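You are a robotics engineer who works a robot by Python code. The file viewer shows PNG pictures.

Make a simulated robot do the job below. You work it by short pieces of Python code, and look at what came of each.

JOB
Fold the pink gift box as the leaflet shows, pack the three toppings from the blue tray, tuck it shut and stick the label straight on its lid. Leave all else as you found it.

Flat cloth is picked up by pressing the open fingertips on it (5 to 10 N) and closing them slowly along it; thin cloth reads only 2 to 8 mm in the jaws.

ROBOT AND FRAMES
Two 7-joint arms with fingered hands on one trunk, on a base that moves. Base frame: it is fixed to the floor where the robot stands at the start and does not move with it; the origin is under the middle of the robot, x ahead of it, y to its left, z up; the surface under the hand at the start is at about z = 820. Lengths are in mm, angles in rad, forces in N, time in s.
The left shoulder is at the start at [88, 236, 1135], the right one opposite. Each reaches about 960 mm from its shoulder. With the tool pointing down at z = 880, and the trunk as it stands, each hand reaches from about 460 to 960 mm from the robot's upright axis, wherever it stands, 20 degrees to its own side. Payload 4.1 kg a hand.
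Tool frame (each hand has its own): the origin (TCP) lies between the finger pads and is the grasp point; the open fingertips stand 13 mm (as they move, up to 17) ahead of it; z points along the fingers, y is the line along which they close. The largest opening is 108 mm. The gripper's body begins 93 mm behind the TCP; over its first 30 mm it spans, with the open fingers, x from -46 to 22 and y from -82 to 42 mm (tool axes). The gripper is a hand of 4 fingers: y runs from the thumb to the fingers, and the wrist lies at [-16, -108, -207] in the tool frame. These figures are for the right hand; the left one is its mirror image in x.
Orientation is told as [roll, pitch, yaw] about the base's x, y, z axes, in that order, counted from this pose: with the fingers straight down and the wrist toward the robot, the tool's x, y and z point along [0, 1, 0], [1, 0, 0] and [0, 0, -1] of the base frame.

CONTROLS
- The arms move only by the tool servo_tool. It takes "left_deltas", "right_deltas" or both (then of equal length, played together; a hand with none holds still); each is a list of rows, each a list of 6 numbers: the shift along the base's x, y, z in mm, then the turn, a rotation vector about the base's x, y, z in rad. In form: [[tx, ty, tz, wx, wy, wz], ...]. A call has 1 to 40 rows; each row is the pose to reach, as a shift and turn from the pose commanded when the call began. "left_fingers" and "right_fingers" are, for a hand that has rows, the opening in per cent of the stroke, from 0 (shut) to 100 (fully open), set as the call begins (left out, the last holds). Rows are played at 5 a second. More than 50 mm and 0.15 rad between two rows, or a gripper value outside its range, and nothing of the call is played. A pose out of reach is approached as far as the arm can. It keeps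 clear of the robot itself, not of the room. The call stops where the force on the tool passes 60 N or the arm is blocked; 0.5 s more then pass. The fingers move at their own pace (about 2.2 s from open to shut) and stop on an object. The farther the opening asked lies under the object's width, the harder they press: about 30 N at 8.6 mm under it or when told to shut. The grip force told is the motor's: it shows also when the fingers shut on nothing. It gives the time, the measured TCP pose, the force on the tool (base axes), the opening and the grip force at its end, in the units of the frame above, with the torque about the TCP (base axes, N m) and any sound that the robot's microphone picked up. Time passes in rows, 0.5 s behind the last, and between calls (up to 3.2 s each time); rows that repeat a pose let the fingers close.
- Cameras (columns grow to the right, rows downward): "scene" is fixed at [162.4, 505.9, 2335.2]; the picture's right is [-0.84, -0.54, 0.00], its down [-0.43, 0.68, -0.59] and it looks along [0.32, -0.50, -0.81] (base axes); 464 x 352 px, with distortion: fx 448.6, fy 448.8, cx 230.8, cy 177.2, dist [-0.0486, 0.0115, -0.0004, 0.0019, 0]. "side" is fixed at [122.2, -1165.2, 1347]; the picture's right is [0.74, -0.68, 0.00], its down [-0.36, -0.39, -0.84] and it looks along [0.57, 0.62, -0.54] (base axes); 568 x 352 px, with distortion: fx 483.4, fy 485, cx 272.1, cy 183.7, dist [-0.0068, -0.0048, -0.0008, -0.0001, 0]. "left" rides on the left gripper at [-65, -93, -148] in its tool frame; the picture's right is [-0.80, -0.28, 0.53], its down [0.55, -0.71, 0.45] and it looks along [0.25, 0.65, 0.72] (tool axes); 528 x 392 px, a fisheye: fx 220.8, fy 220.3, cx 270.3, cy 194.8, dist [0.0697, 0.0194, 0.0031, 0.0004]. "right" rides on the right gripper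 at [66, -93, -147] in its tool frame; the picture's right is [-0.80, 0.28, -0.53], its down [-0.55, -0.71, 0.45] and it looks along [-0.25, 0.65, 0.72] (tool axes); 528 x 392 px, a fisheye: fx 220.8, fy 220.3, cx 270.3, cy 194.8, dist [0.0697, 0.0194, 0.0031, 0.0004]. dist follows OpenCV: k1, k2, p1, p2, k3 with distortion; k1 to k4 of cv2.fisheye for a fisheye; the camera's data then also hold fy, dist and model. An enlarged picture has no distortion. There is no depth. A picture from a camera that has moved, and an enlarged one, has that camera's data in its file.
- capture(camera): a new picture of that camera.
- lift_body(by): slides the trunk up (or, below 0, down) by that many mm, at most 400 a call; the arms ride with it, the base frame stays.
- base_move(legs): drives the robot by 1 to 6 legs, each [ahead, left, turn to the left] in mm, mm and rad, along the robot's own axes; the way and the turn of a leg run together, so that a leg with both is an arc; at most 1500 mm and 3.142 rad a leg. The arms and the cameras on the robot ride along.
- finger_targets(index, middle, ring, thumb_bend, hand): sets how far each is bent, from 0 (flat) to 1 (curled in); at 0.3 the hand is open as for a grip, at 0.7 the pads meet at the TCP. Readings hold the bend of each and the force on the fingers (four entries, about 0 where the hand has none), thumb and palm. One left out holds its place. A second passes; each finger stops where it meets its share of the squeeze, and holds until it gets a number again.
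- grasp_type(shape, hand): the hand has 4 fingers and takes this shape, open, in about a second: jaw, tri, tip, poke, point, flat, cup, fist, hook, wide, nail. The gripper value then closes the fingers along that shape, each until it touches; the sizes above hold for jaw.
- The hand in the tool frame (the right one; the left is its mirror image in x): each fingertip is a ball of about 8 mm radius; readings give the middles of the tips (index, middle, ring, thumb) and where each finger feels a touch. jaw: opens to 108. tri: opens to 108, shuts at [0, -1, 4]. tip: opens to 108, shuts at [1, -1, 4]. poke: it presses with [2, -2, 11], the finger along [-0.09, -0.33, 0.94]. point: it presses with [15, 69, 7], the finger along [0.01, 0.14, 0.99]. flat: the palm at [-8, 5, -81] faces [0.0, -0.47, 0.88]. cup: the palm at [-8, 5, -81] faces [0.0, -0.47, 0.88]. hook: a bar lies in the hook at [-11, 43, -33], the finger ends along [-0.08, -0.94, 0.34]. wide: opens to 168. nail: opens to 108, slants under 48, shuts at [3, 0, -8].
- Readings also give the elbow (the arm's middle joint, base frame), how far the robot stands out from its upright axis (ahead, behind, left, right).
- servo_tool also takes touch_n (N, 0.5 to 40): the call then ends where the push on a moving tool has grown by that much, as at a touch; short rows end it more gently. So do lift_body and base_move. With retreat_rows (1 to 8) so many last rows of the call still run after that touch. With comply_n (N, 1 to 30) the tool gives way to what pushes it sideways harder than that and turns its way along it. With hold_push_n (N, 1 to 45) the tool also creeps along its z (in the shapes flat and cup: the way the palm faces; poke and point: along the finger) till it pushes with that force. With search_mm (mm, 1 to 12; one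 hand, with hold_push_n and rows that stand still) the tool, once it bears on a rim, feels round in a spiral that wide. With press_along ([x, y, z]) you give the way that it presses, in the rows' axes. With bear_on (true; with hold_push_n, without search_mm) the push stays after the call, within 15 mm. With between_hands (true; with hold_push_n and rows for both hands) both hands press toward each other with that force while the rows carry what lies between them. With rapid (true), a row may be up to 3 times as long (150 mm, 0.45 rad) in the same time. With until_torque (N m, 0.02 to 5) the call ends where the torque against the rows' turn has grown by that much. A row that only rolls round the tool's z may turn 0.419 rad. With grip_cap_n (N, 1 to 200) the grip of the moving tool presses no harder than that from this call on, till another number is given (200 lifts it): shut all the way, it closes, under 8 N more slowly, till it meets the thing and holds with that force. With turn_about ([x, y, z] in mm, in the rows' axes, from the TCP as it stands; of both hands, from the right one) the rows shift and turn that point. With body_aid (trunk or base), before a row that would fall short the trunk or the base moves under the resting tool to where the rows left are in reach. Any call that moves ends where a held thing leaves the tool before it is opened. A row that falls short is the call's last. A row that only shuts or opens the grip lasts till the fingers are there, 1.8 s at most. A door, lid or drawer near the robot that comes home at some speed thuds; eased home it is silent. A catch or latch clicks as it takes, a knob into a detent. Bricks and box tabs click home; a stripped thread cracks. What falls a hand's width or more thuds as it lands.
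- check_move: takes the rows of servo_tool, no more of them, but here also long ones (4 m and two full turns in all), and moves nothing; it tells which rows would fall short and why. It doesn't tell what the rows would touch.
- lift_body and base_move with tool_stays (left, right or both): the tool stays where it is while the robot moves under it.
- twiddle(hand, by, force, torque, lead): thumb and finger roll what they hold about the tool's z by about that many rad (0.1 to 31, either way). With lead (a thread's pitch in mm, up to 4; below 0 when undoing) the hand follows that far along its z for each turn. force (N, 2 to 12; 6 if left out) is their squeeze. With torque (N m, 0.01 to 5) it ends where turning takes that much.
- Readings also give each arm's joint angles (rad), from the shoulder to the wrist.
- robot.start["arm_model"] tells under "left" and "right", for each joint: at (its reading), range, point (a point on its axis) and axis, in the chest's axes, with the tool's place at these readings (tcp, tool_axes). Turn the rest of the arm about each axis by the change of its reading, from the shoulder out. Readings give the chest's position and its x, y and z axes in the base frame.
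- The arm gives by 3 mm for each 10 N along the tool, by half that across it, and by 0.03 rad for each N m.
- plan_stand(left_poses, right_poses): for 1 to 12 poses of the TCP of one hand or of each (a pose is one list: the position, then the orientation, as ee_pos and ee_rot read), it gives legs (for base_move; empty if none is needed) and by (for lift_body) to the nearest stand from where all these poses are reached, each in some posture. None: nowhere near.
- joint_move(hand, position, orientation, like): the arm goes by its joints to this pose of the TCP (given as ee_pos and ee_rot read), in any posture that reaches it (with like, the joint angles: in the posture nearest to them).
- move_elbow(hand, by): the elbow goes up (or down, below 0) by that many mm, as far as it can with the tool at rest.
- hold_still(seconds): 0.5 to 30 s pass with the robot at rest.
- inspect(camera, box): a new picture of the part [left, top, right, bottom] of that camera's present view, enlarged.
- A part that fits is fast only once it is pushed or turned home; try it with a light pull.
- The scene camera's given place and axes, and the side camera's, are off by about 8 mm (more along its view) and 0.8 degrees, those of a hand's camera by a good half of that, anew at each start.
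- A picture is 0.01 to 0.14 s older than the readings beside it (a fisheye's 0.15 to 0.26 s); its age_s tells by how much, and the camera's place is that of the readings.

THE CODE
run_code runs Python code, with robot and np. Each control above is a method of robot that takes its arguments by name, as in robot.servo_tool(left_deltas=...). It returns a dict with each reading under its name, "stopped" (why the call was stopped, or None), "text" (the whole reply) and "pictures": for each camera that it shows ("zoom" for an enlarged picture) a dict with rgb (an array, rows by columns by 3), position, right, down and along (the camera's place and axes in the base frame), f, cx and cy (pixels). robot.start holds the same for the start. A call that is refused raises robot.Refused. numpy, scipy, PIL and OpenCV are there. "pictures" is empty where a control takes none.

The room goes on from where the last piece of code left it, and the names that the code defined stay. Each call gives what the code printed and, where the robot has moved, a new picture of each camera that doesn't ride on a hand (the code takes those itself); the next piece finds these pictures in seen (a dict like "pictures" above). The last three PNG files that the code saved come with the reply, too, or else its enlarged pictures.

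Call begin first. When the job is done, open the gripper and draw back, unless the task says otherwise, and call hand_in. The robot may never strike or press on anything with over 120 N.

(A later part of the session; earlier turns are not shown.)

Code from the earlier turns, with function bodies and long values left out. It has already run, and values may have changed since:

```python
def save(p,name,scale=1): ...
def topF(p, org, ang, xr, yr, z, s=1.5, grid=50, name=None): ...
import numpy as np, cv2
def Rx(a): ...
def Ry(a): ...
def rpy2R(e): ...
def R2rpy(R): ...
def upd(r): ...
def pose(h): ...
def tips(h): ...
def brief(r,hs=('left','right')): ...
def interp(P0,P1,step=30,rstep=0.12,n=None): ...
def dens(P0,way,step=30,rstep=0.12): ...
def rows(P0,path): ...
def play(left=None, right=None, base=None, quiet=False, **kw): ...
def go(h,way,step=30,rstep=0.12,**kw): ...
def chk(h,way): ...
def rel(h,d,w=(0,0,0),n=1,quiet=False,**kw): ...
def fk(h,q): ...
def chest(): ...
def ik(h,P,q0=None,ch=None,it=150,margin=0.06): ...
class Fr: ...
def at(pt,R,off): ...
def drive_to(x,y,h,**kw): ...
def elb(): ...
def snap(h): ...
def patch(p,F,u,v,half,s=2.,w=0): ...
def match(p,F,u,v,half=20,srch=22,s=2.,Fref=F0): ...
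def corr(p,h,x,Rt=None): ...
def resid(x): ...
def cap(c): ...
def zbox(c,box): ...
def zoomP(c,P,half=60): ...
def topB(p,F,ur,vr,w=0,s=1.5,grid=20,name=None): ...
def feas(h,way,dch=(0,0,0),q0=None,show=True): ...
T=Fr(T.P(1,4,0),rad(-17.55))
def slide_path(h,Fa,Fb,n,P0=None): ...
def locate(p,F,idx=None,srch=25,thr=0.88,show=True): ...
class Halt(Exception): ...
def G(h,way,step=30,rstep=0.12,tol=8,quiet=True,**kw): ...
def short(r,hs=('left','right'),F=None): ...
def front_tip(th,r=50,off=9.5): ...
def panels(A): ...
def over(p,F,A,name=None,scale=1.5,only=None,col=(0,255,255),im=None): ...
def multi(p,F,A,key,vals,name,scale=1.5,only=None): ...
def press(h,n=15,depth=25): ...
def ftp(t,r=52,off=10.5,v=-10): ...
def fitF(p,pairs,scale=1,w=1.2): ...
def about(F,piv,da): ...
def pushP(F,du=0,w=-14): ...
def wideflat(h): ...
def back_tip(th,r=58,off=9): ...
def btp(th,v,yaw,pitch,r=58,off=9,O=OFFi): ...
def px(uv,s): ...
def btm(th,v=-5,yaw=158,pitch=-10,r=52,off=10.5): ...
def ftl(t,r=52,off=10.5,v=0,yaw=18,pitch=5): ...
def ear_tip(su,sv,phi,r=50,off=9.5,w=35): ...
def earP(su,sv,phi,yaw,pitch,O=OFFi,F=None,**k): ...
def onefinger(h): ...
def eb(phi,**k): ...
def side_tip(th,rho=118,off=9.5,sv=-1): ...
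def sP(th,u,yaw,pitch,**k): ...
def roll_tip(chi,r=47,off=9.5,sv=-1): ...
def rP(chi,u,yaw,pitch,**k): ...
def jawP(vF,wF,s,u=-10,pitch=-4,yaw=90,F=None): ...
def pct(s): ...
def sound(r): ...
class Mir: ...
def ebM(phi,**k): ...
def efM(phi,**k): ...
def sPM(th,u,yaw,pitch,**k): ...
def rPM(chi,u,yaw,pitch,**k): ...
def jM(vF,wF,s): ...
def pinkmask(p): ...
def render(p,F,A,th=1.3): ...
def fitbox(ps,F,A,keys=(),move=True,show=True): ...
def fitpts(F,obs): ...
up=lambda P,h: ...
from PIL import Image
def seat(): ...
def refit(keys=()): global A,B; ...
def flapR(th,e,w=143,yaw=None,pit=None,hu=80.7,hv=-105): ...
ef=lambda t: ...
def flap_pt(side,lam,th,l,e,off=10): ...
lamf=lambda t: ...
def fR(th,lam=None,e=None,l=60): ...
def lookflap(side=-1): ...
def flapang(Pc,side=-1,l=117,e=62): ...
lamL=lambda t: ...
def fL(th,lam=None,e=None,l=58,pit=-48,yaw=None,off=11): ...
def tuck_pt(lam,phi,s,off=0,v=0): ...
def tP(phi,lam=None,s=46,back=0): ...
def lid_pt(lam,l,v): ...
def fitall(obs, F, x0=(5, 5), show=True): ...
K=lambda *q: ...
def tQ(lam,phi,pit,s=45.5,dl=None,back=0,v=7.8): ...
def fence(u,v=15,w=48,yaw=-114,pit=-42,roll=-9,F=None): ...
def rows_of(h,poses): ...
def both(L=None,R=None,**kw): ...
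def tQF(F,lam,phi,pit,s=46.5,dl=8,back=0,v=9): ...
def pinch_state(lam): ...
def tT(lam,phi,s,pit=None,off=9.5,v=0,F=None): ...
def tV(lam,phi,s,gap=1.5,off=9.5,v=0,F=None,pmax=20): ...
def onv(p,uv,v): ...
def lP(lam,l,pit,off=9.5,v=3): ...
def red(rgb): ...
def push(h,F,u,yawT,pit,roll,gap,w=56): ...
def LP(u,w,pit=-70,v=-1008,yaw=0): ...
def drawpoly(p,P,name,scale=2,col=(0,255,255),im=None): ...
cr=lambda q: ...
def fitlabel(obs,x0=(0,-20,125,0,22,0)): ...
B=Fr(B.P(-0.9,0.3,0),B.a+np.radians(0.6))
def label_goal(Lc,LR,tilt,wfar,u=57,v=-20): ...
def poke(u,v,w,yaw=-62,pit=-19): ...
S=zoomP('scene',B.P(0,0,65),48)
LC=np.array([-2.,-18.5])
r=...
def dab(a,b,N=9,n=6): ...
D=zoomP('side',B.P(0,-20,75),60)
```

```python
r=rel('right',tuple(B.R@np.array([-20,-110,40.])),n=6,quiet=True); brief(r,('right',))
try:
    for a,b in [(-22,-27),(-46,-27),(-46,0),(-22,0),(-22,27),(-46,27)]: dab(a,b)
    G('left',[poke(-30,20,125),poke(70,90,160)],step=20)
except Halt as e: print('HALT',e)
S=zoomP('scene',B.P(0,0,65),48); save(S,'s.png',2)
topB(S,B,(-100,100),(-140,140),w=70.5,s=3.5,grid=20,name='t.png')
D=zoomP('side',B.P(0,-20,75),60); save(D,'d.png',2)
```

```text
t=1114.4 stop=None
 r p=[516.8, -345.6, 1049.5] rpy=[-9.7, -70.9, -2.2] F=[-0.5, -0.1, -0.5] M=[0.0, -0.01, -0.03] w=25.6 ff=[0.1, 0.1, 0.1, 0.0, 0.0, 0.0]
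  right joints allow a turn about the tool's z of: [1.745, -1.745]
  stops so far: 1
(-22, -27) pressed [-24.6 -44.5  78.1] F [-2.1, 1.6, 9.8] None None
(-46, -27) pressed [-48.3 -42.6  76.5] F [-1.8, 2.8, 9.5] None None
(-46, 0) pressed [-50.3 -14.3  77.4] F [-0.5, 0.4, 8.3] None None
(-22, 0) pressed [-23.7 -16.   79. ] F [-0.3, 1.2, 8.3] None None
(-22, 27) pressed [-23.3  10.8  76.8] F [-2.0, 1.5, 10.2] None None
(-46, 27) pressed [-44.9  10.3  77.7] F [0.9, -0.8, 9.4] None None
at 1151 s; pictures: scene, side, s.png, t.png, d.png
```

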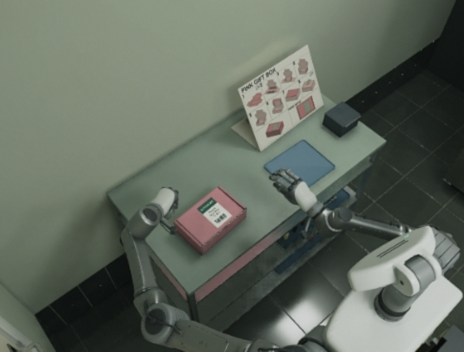

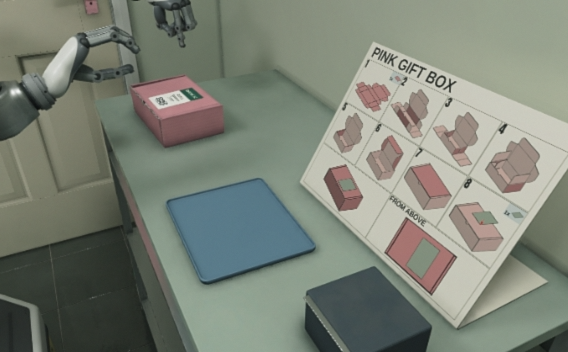

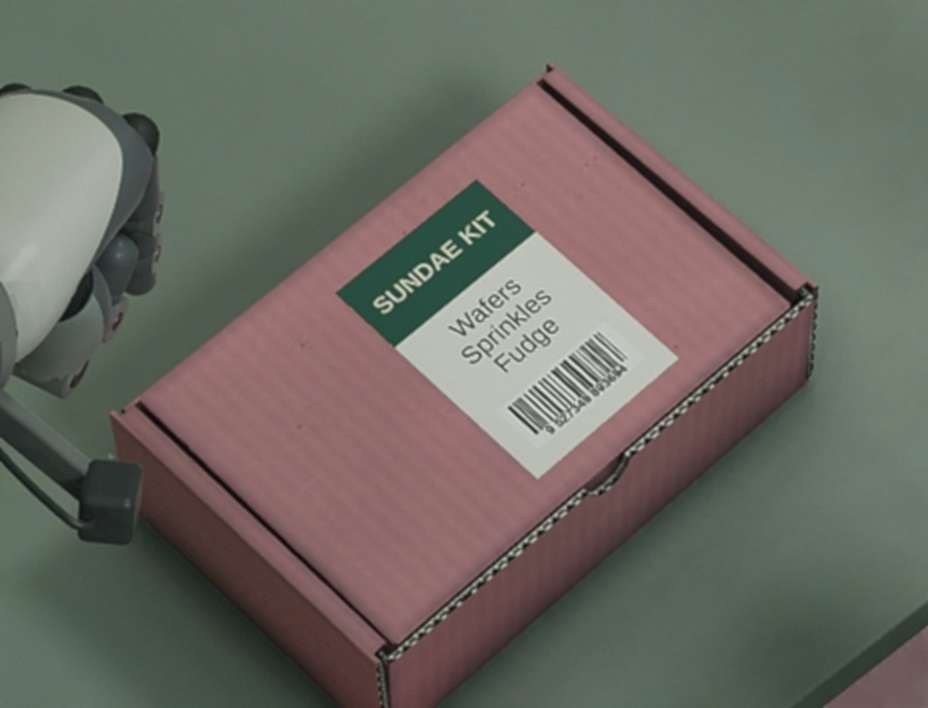

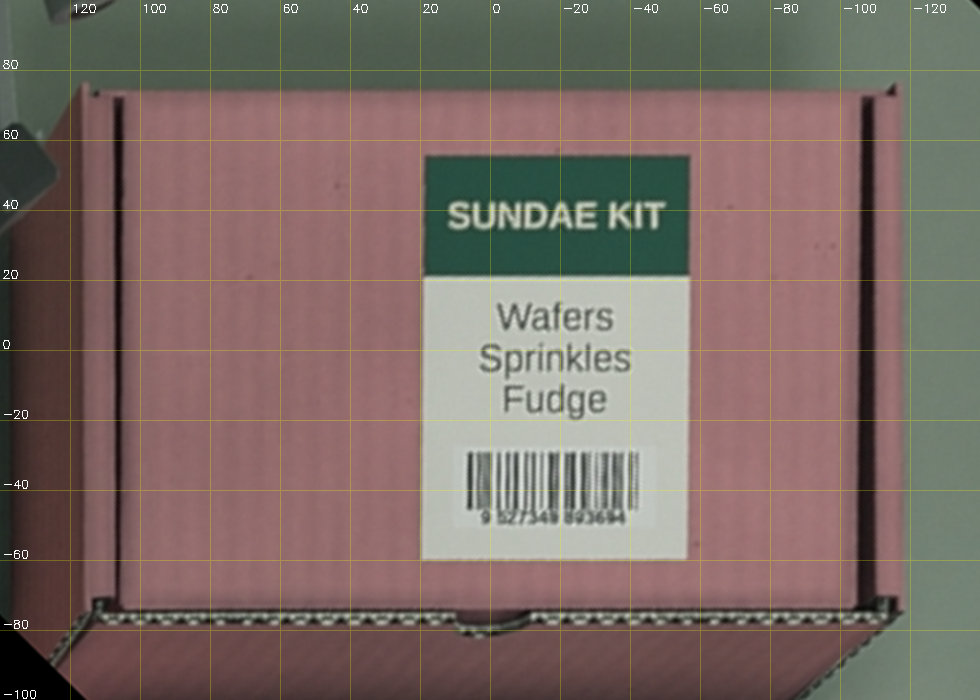

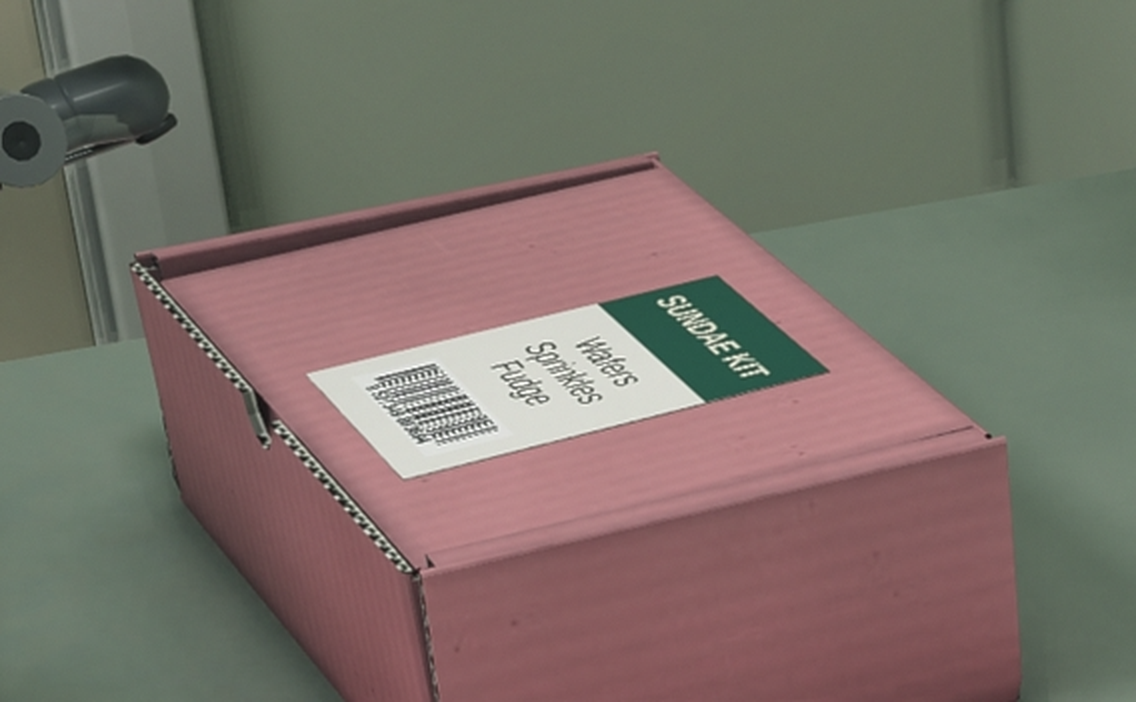

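```python
try:
    G('left',[poke(20,10,125),poke(LC[0],LC[1],92)],step=20)
    r=rel('left',(0,0,-16),n=8,touch_n=1.5,quiet=True)
    r=rel('left',(0,0,0),n=4,hold_push_n=3,press_along=[0,0,-1],quiet=True)
    print(B.inv(tips('left')[0]).round(1), B.R.T@np.array(r['left_mean force']))
    for i in range(3):
        r=rel('left',tuple(B.R@np.array([1.6,-1.2,0])),n=3,hold_push_n=3,press_along=[0,0,-1],quiet=True)
        r=robot.hold_still(seconds=0.6); upd(r)
        print(B.inv(tips('left')[0]).round(1), (B.R.T@np.array(r['left_mean force'])).round(2))
    rel('left',(0,0,15),n=4,quiet=True)
    G('left',[poke(20,10,125),poke(70,90,160)],step=20)
except Halt as e: print('HALT',e)
S=zoomP('scene',B.P(0,0,65),48); save(S,'s.png',2)
topB(S,B,(-100,100),(-140,140),w=70.5,s=3.5,grid=20,name='t.png')
Lf=zbox('side',[295,120,568,310]); save(Lf,'l.png',2)
```

```text
[ -4.9 -14.8  77.7] [-3.08058335e-01  2.50047129e-04  2.59000000e+00]
[ -3.5 -16.3  77.5] [-1.47  0.66  3.25]
[ -0.5 -18.5  77.8] [-0.88  0.57  3.57]
[  1.4 -19.4  78.9] [-0.39  1.09  4.2 ]
at 1165 s; pictures: scene, side, s.png, t.png, l.png
```

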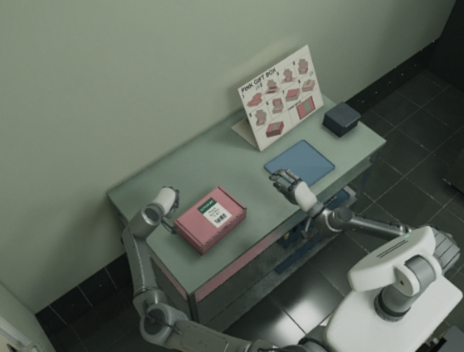

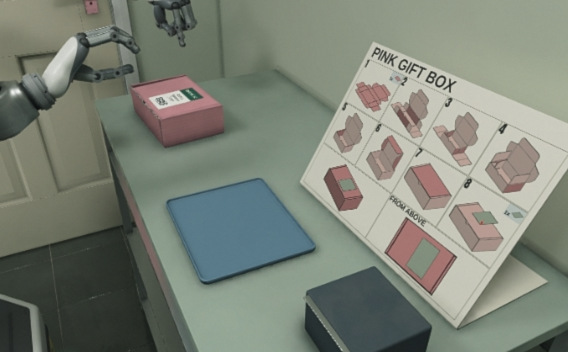

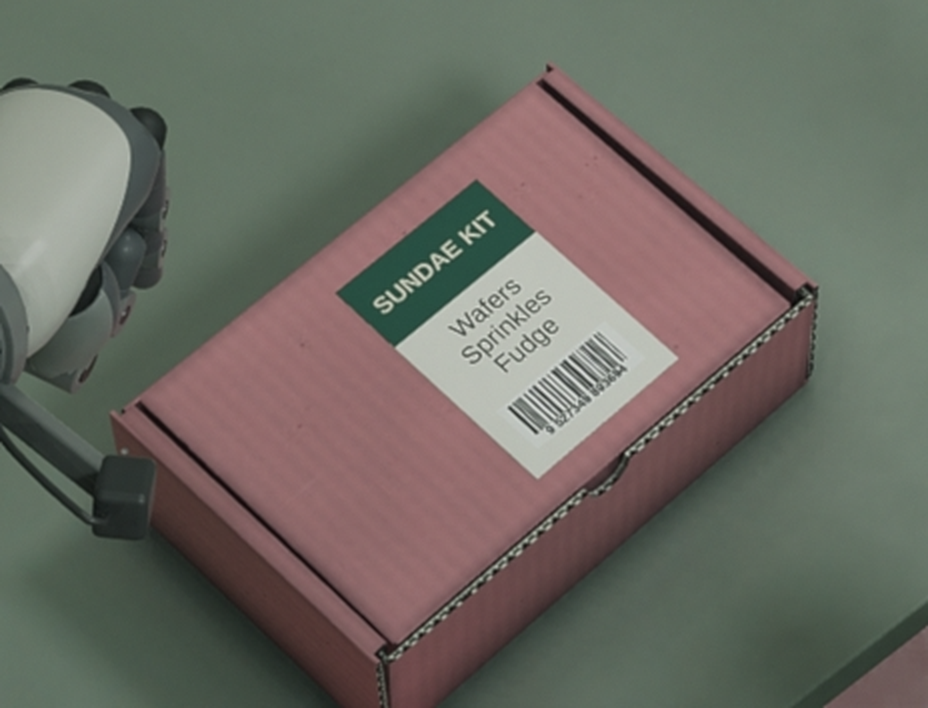

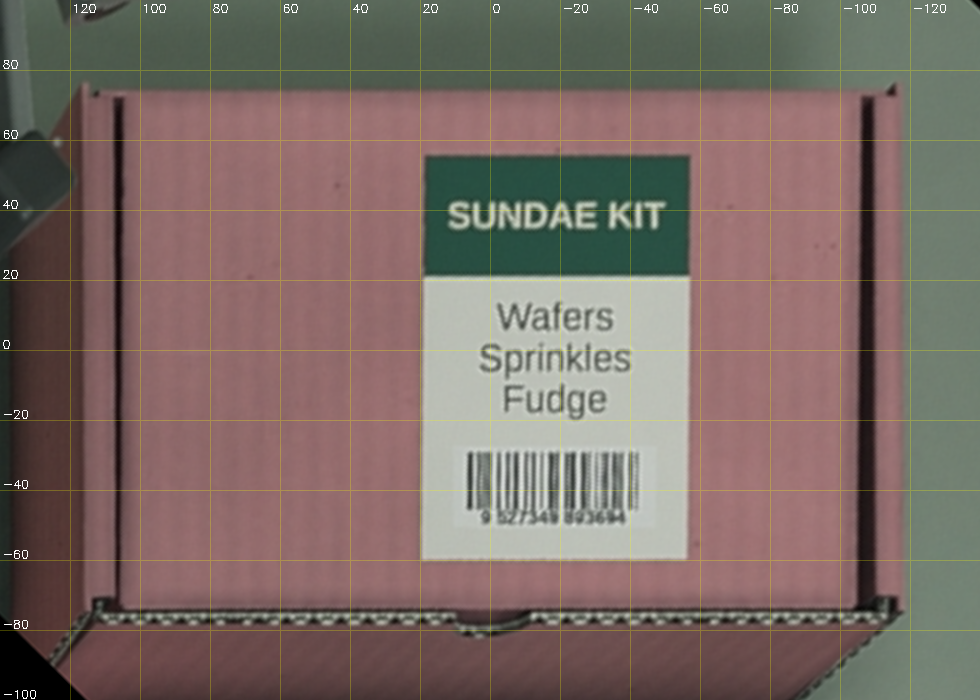

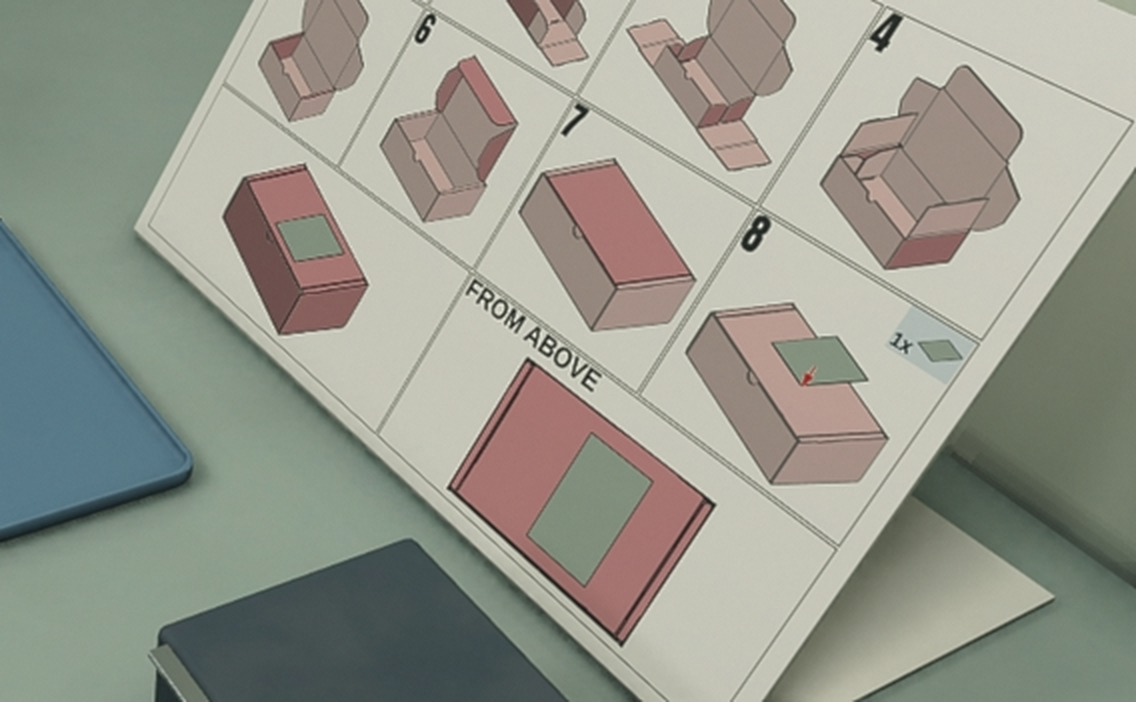

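```python
try:
    G('left',[poke(20,10,125)],step=20)
    for a,b in [(0,0),(32,18),(32,-18),(-30,-18),(-30,18)]: dab(a,b,N=13,n=8)
    print(chk('left',[poke(LC[0],LC[1],100),poke(LC[0],LC[1],100,pit=-36),poke(LC[0],LC[1],78,pit=-36)])['text'][:200])
except Halt as e: print('HALT',e)
D=zoomP('side',B.P(0,-20,75),60); save(D,'d.png',2)
```

```text
(0, 0) pressed [ -4.4 -15.   79.3] F [-3.0, 1.5, 11.7] None None
(32, 18) pressed [30.7 -0.1 79. ] F [1.1, -0.5, 10.1] None None
(32, -18) pressed [ 29.7 -34.6  79.2] F [-2.4, 0.5, 13.7] None None
(-30, -18) pressed [-31.1 -34.3  78.1] F [-2.4, 2.1, 14.8] None None
(-30, 18) pressed [-32.3   2.9  77.9] F [-1.1, 2.8, 12.6] None None
left check: every row is in reach
left fingertips at the last pose, as now bent (base frame): [[689.0, -204.0, 898.0], [692.0, -166.0, 938.0], [706.0, -153.0, 943.0], [678.0, -175.0, 933.0]]
every row is in reach
left fingertips at the last pose, as now bent (base frame): [[689.0, -204.0, 898.0], [692.0, -166.0, 938.0], [706.0, -153.0, 943.0], [678.0, -175.0, 933.0]]
at 1197 s; pictures: scene, side, d.png
```

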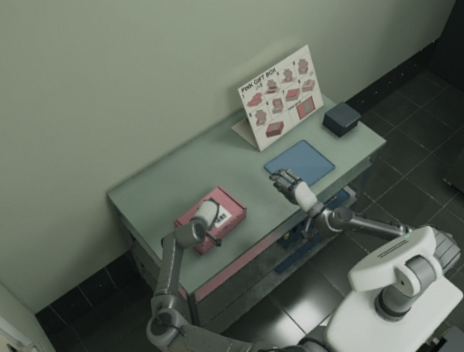

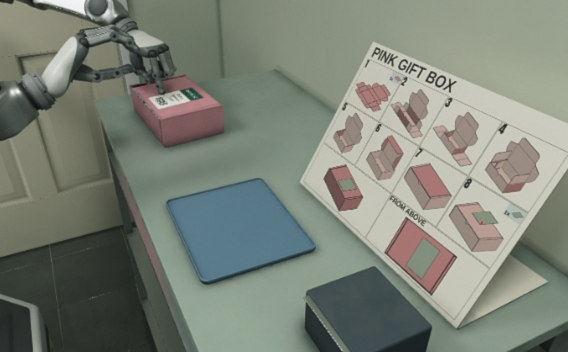

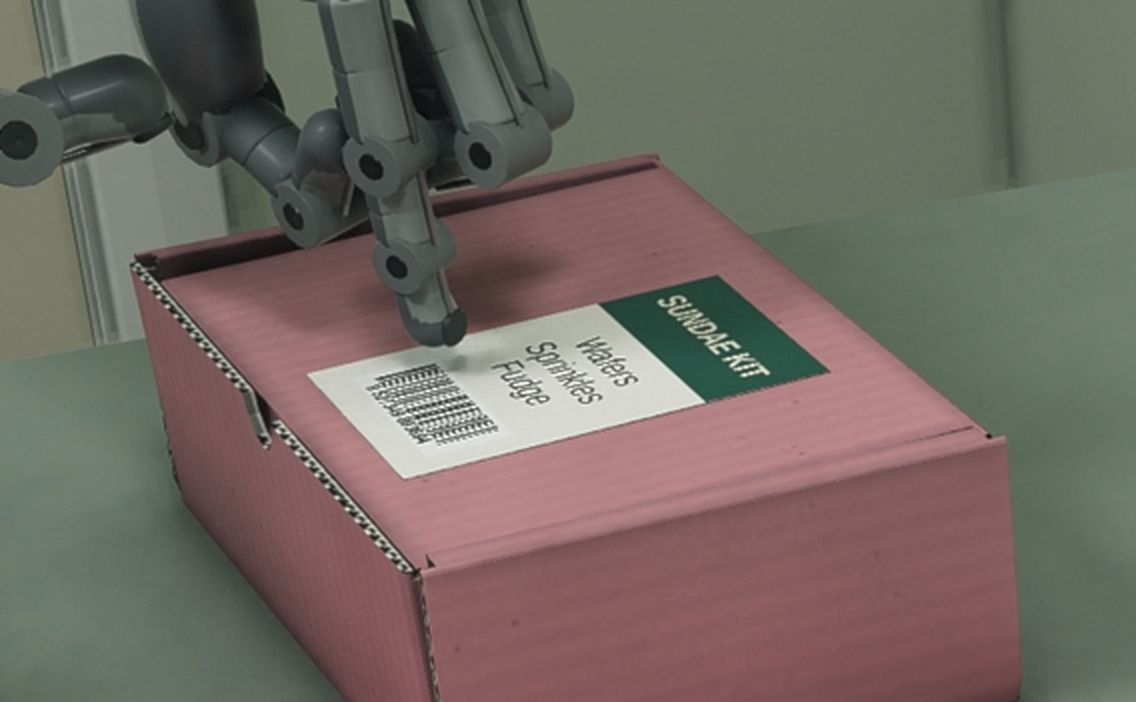

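```python
try:
    G('left',[poke(LC[0],LC[1],105),poke(LC[0],LC[1],105,pit=-36),poke(LC[0],LC[1],90,pit=-36)],step=15)
    r=rel('left',(0,0,-16),n=12,touch_n=1.2,quiet=True)
    r=rel('left',(0,0,0),n=4,hold_push_n=2.2,press_along=[0,0,-1],quiet=True)
    print(B.inv(tips('left')[0]).round(1), (B.R.T@np.array(r['left_mean force'])).round(2), r['left_finger forces'])
    for i in range(3):
        r=rel('left',tuple(B.R@np.array([1.6,-1.2,0])),n=3,hold_push_n=2.2,press_along=[0,0,-1],quiet=True)
        r=robot.hold_still(seconds=0.6); upd(r)
        print(B.inv(tips('left')[0]).round(1), (B.R.T@np.array(r['left_mean force'])).round(2))
    rel('left',(0,0,20),n=5,quiet=True)
    G('left',[poke(20,10,130),poke(70,90,160)],step=20)
except Halt as e: print('HALT',e)
S=zoomP('scene',B.P(0,0,65),48)
topB(S,B,(-100,100),(-140,140),w=70.5,s=3.5,grid=20,name='t.png')
D=zoomP('side',B.P(0,-20,75),60); save(D,'d.png',2)
```

```text
[ -4.6 -14.9  77.9] [-0.25 -0.3   2.22] [2.5, 0.1, 0.0, 0.0, 0.0, 0.0]
[ -1.2 -15.3  77.1] [-1.68  0.47  2.74]
[ -1.4 -14.7  78.2] [-0.86 -0.31  2.13]
[  1.8 -17.4  77.6] [-0.88  0.72  2.36]
at 1211 s; pictures: scene, side, t.png, d.png
```

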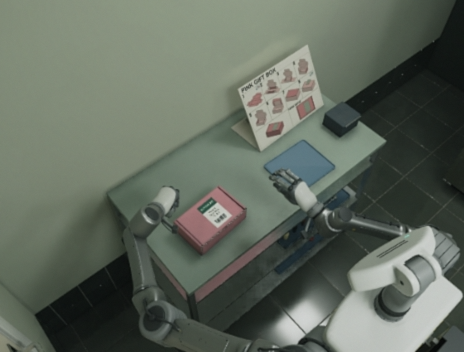

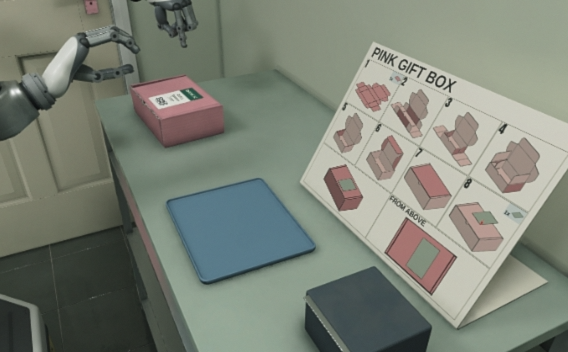

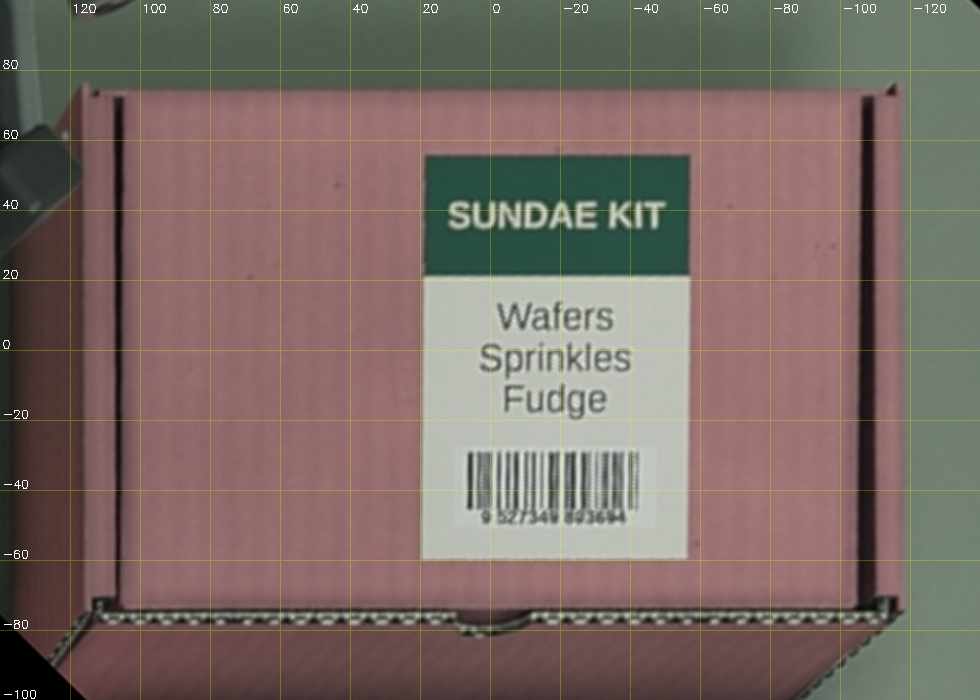

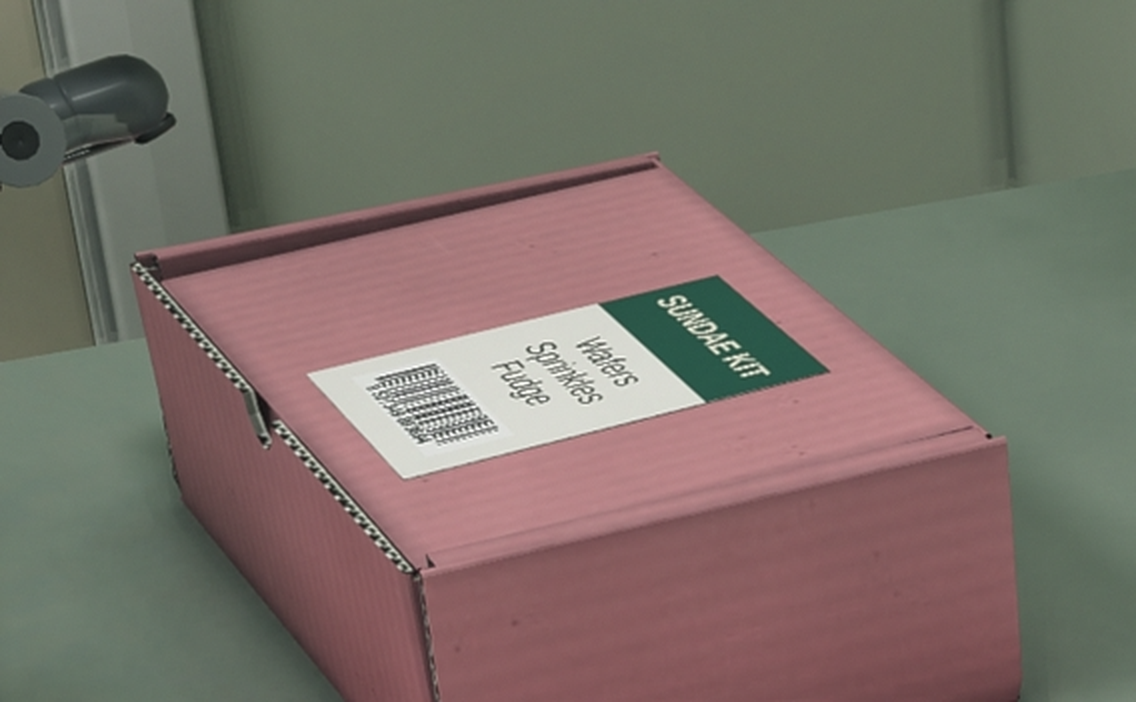

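```python
r=rel('left',tuple(B.R@np.array([-60,10,110.])),n=6,quiet=True); brief(r,('left',)); print('elbow',T.inv(np.array(r['left_elbow'])).round(0))
r=robot.grasp_type(shape='jaw',hand='left'); upd(r)
r=rel('right',tuple(B.R@np.array([-20,0,40.])),n=3,quiet=True)
r=robot.grasp_type(shape='jaw',hand='right'); upd(r)
z=[[0,0,0,0,0,0]]*8
r=robot.servo_tool(left_deltas=z,right_deltas=z,left_fingers=100,right_fingers=100); upd(r); brief(r)
r=robot.hold_still(seconds=5); upd(r); print(sound(r))
print([T.inv(pose(h)[0]).round(0) for h in ('left','right')])
a=cap('scene'); b=cap('side')
p0=robot.start['pictures']
Image.fromarray(np.hstack([p0['scene']['rgb'],a['rgb']])).resize((1392,528),Image.LANCZOS).save('a.png')
Image.fromarray(np.hstack([p0['side']['rgb'],b['rgb']])).resize((1420,440),Image.LANCZOS).save('b.png')
S=zoomP('scene',B.P(0,0,65),48); save(S,'s.png',2)
```

```text
t=1212.5 stop=None
 l p=[731.0, -90.6, 1092.7] rpy=[0.1, -19.3, -74.9] F=[-0.2, 1.0, -0.2] M=[-0.01, 0.01, -0.04] w=0.2 ff=[0.0, 0.0, 0.0, 0.0, 0.0, 0.0]
  left joints allow a turn about the tool's z of: [1.745, -0.175]
  stops so far: 1
elbow [-162.  233.  406.]
t=1217.4 stop=None
 l p=[731.8, -89.7, 1094.1] rpy=[0.1, -19.3, -74.9] F=[-0.6, -0.4, -0.8] M=[0.02, 0.01, 0.02] w=105.9 ff=[0.1, 0.0, 0.1, 0.1, 0.0, 0.0]
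 r p=[498.3, -339.5, 1090.1] rpy=[-10.0, -70.9, -2.1] F=[0.9, -0.1, -0.3] M=[-0.03, 0.0, 0.01] w=106.7 ff=[0.0, 0.0, 0.1, 0.1, 0.0, 0.1]
  left_mean force: [0.2, 0.27, -0.14]
  right_mean force: [-0.03, 0.15, 0.09]
  left joints allow a turn about the tool's z of: [1.745, -0.175]
  right joints allow a turn about the tool's z of: [1.745, -1.571]
  stops so far: 1
None
[array([ 172., -129.,  274.]), array([  24., -438.,  270.])]
at 1222 s; pictures: scene, side, a.png, b.png, s.png
```

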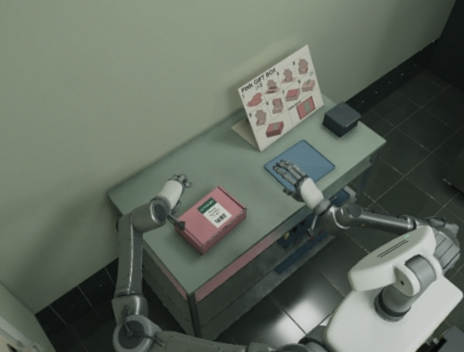

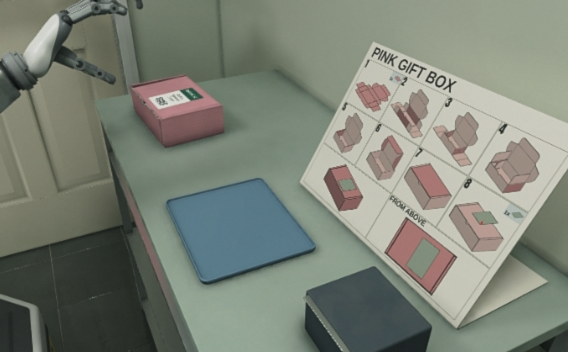

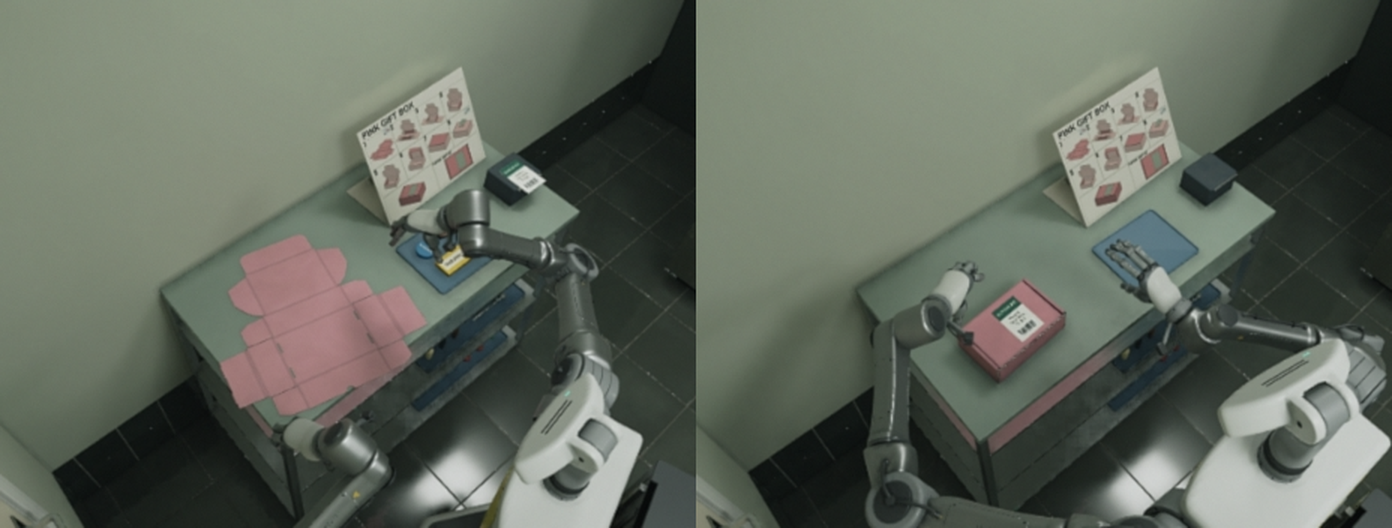

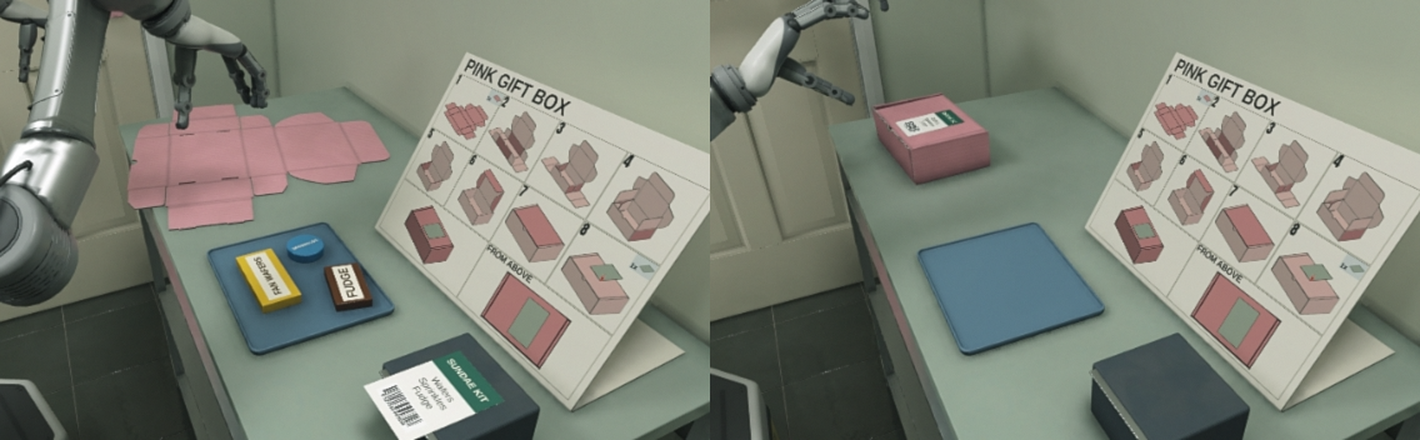

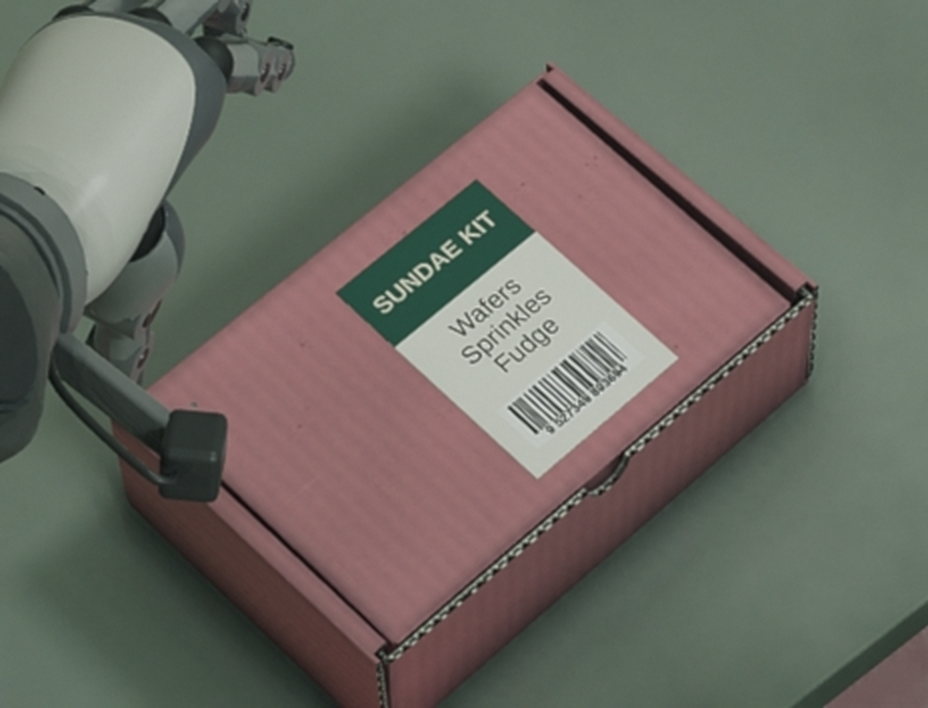

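Request:
hand_in()

```text
Handed in.
```

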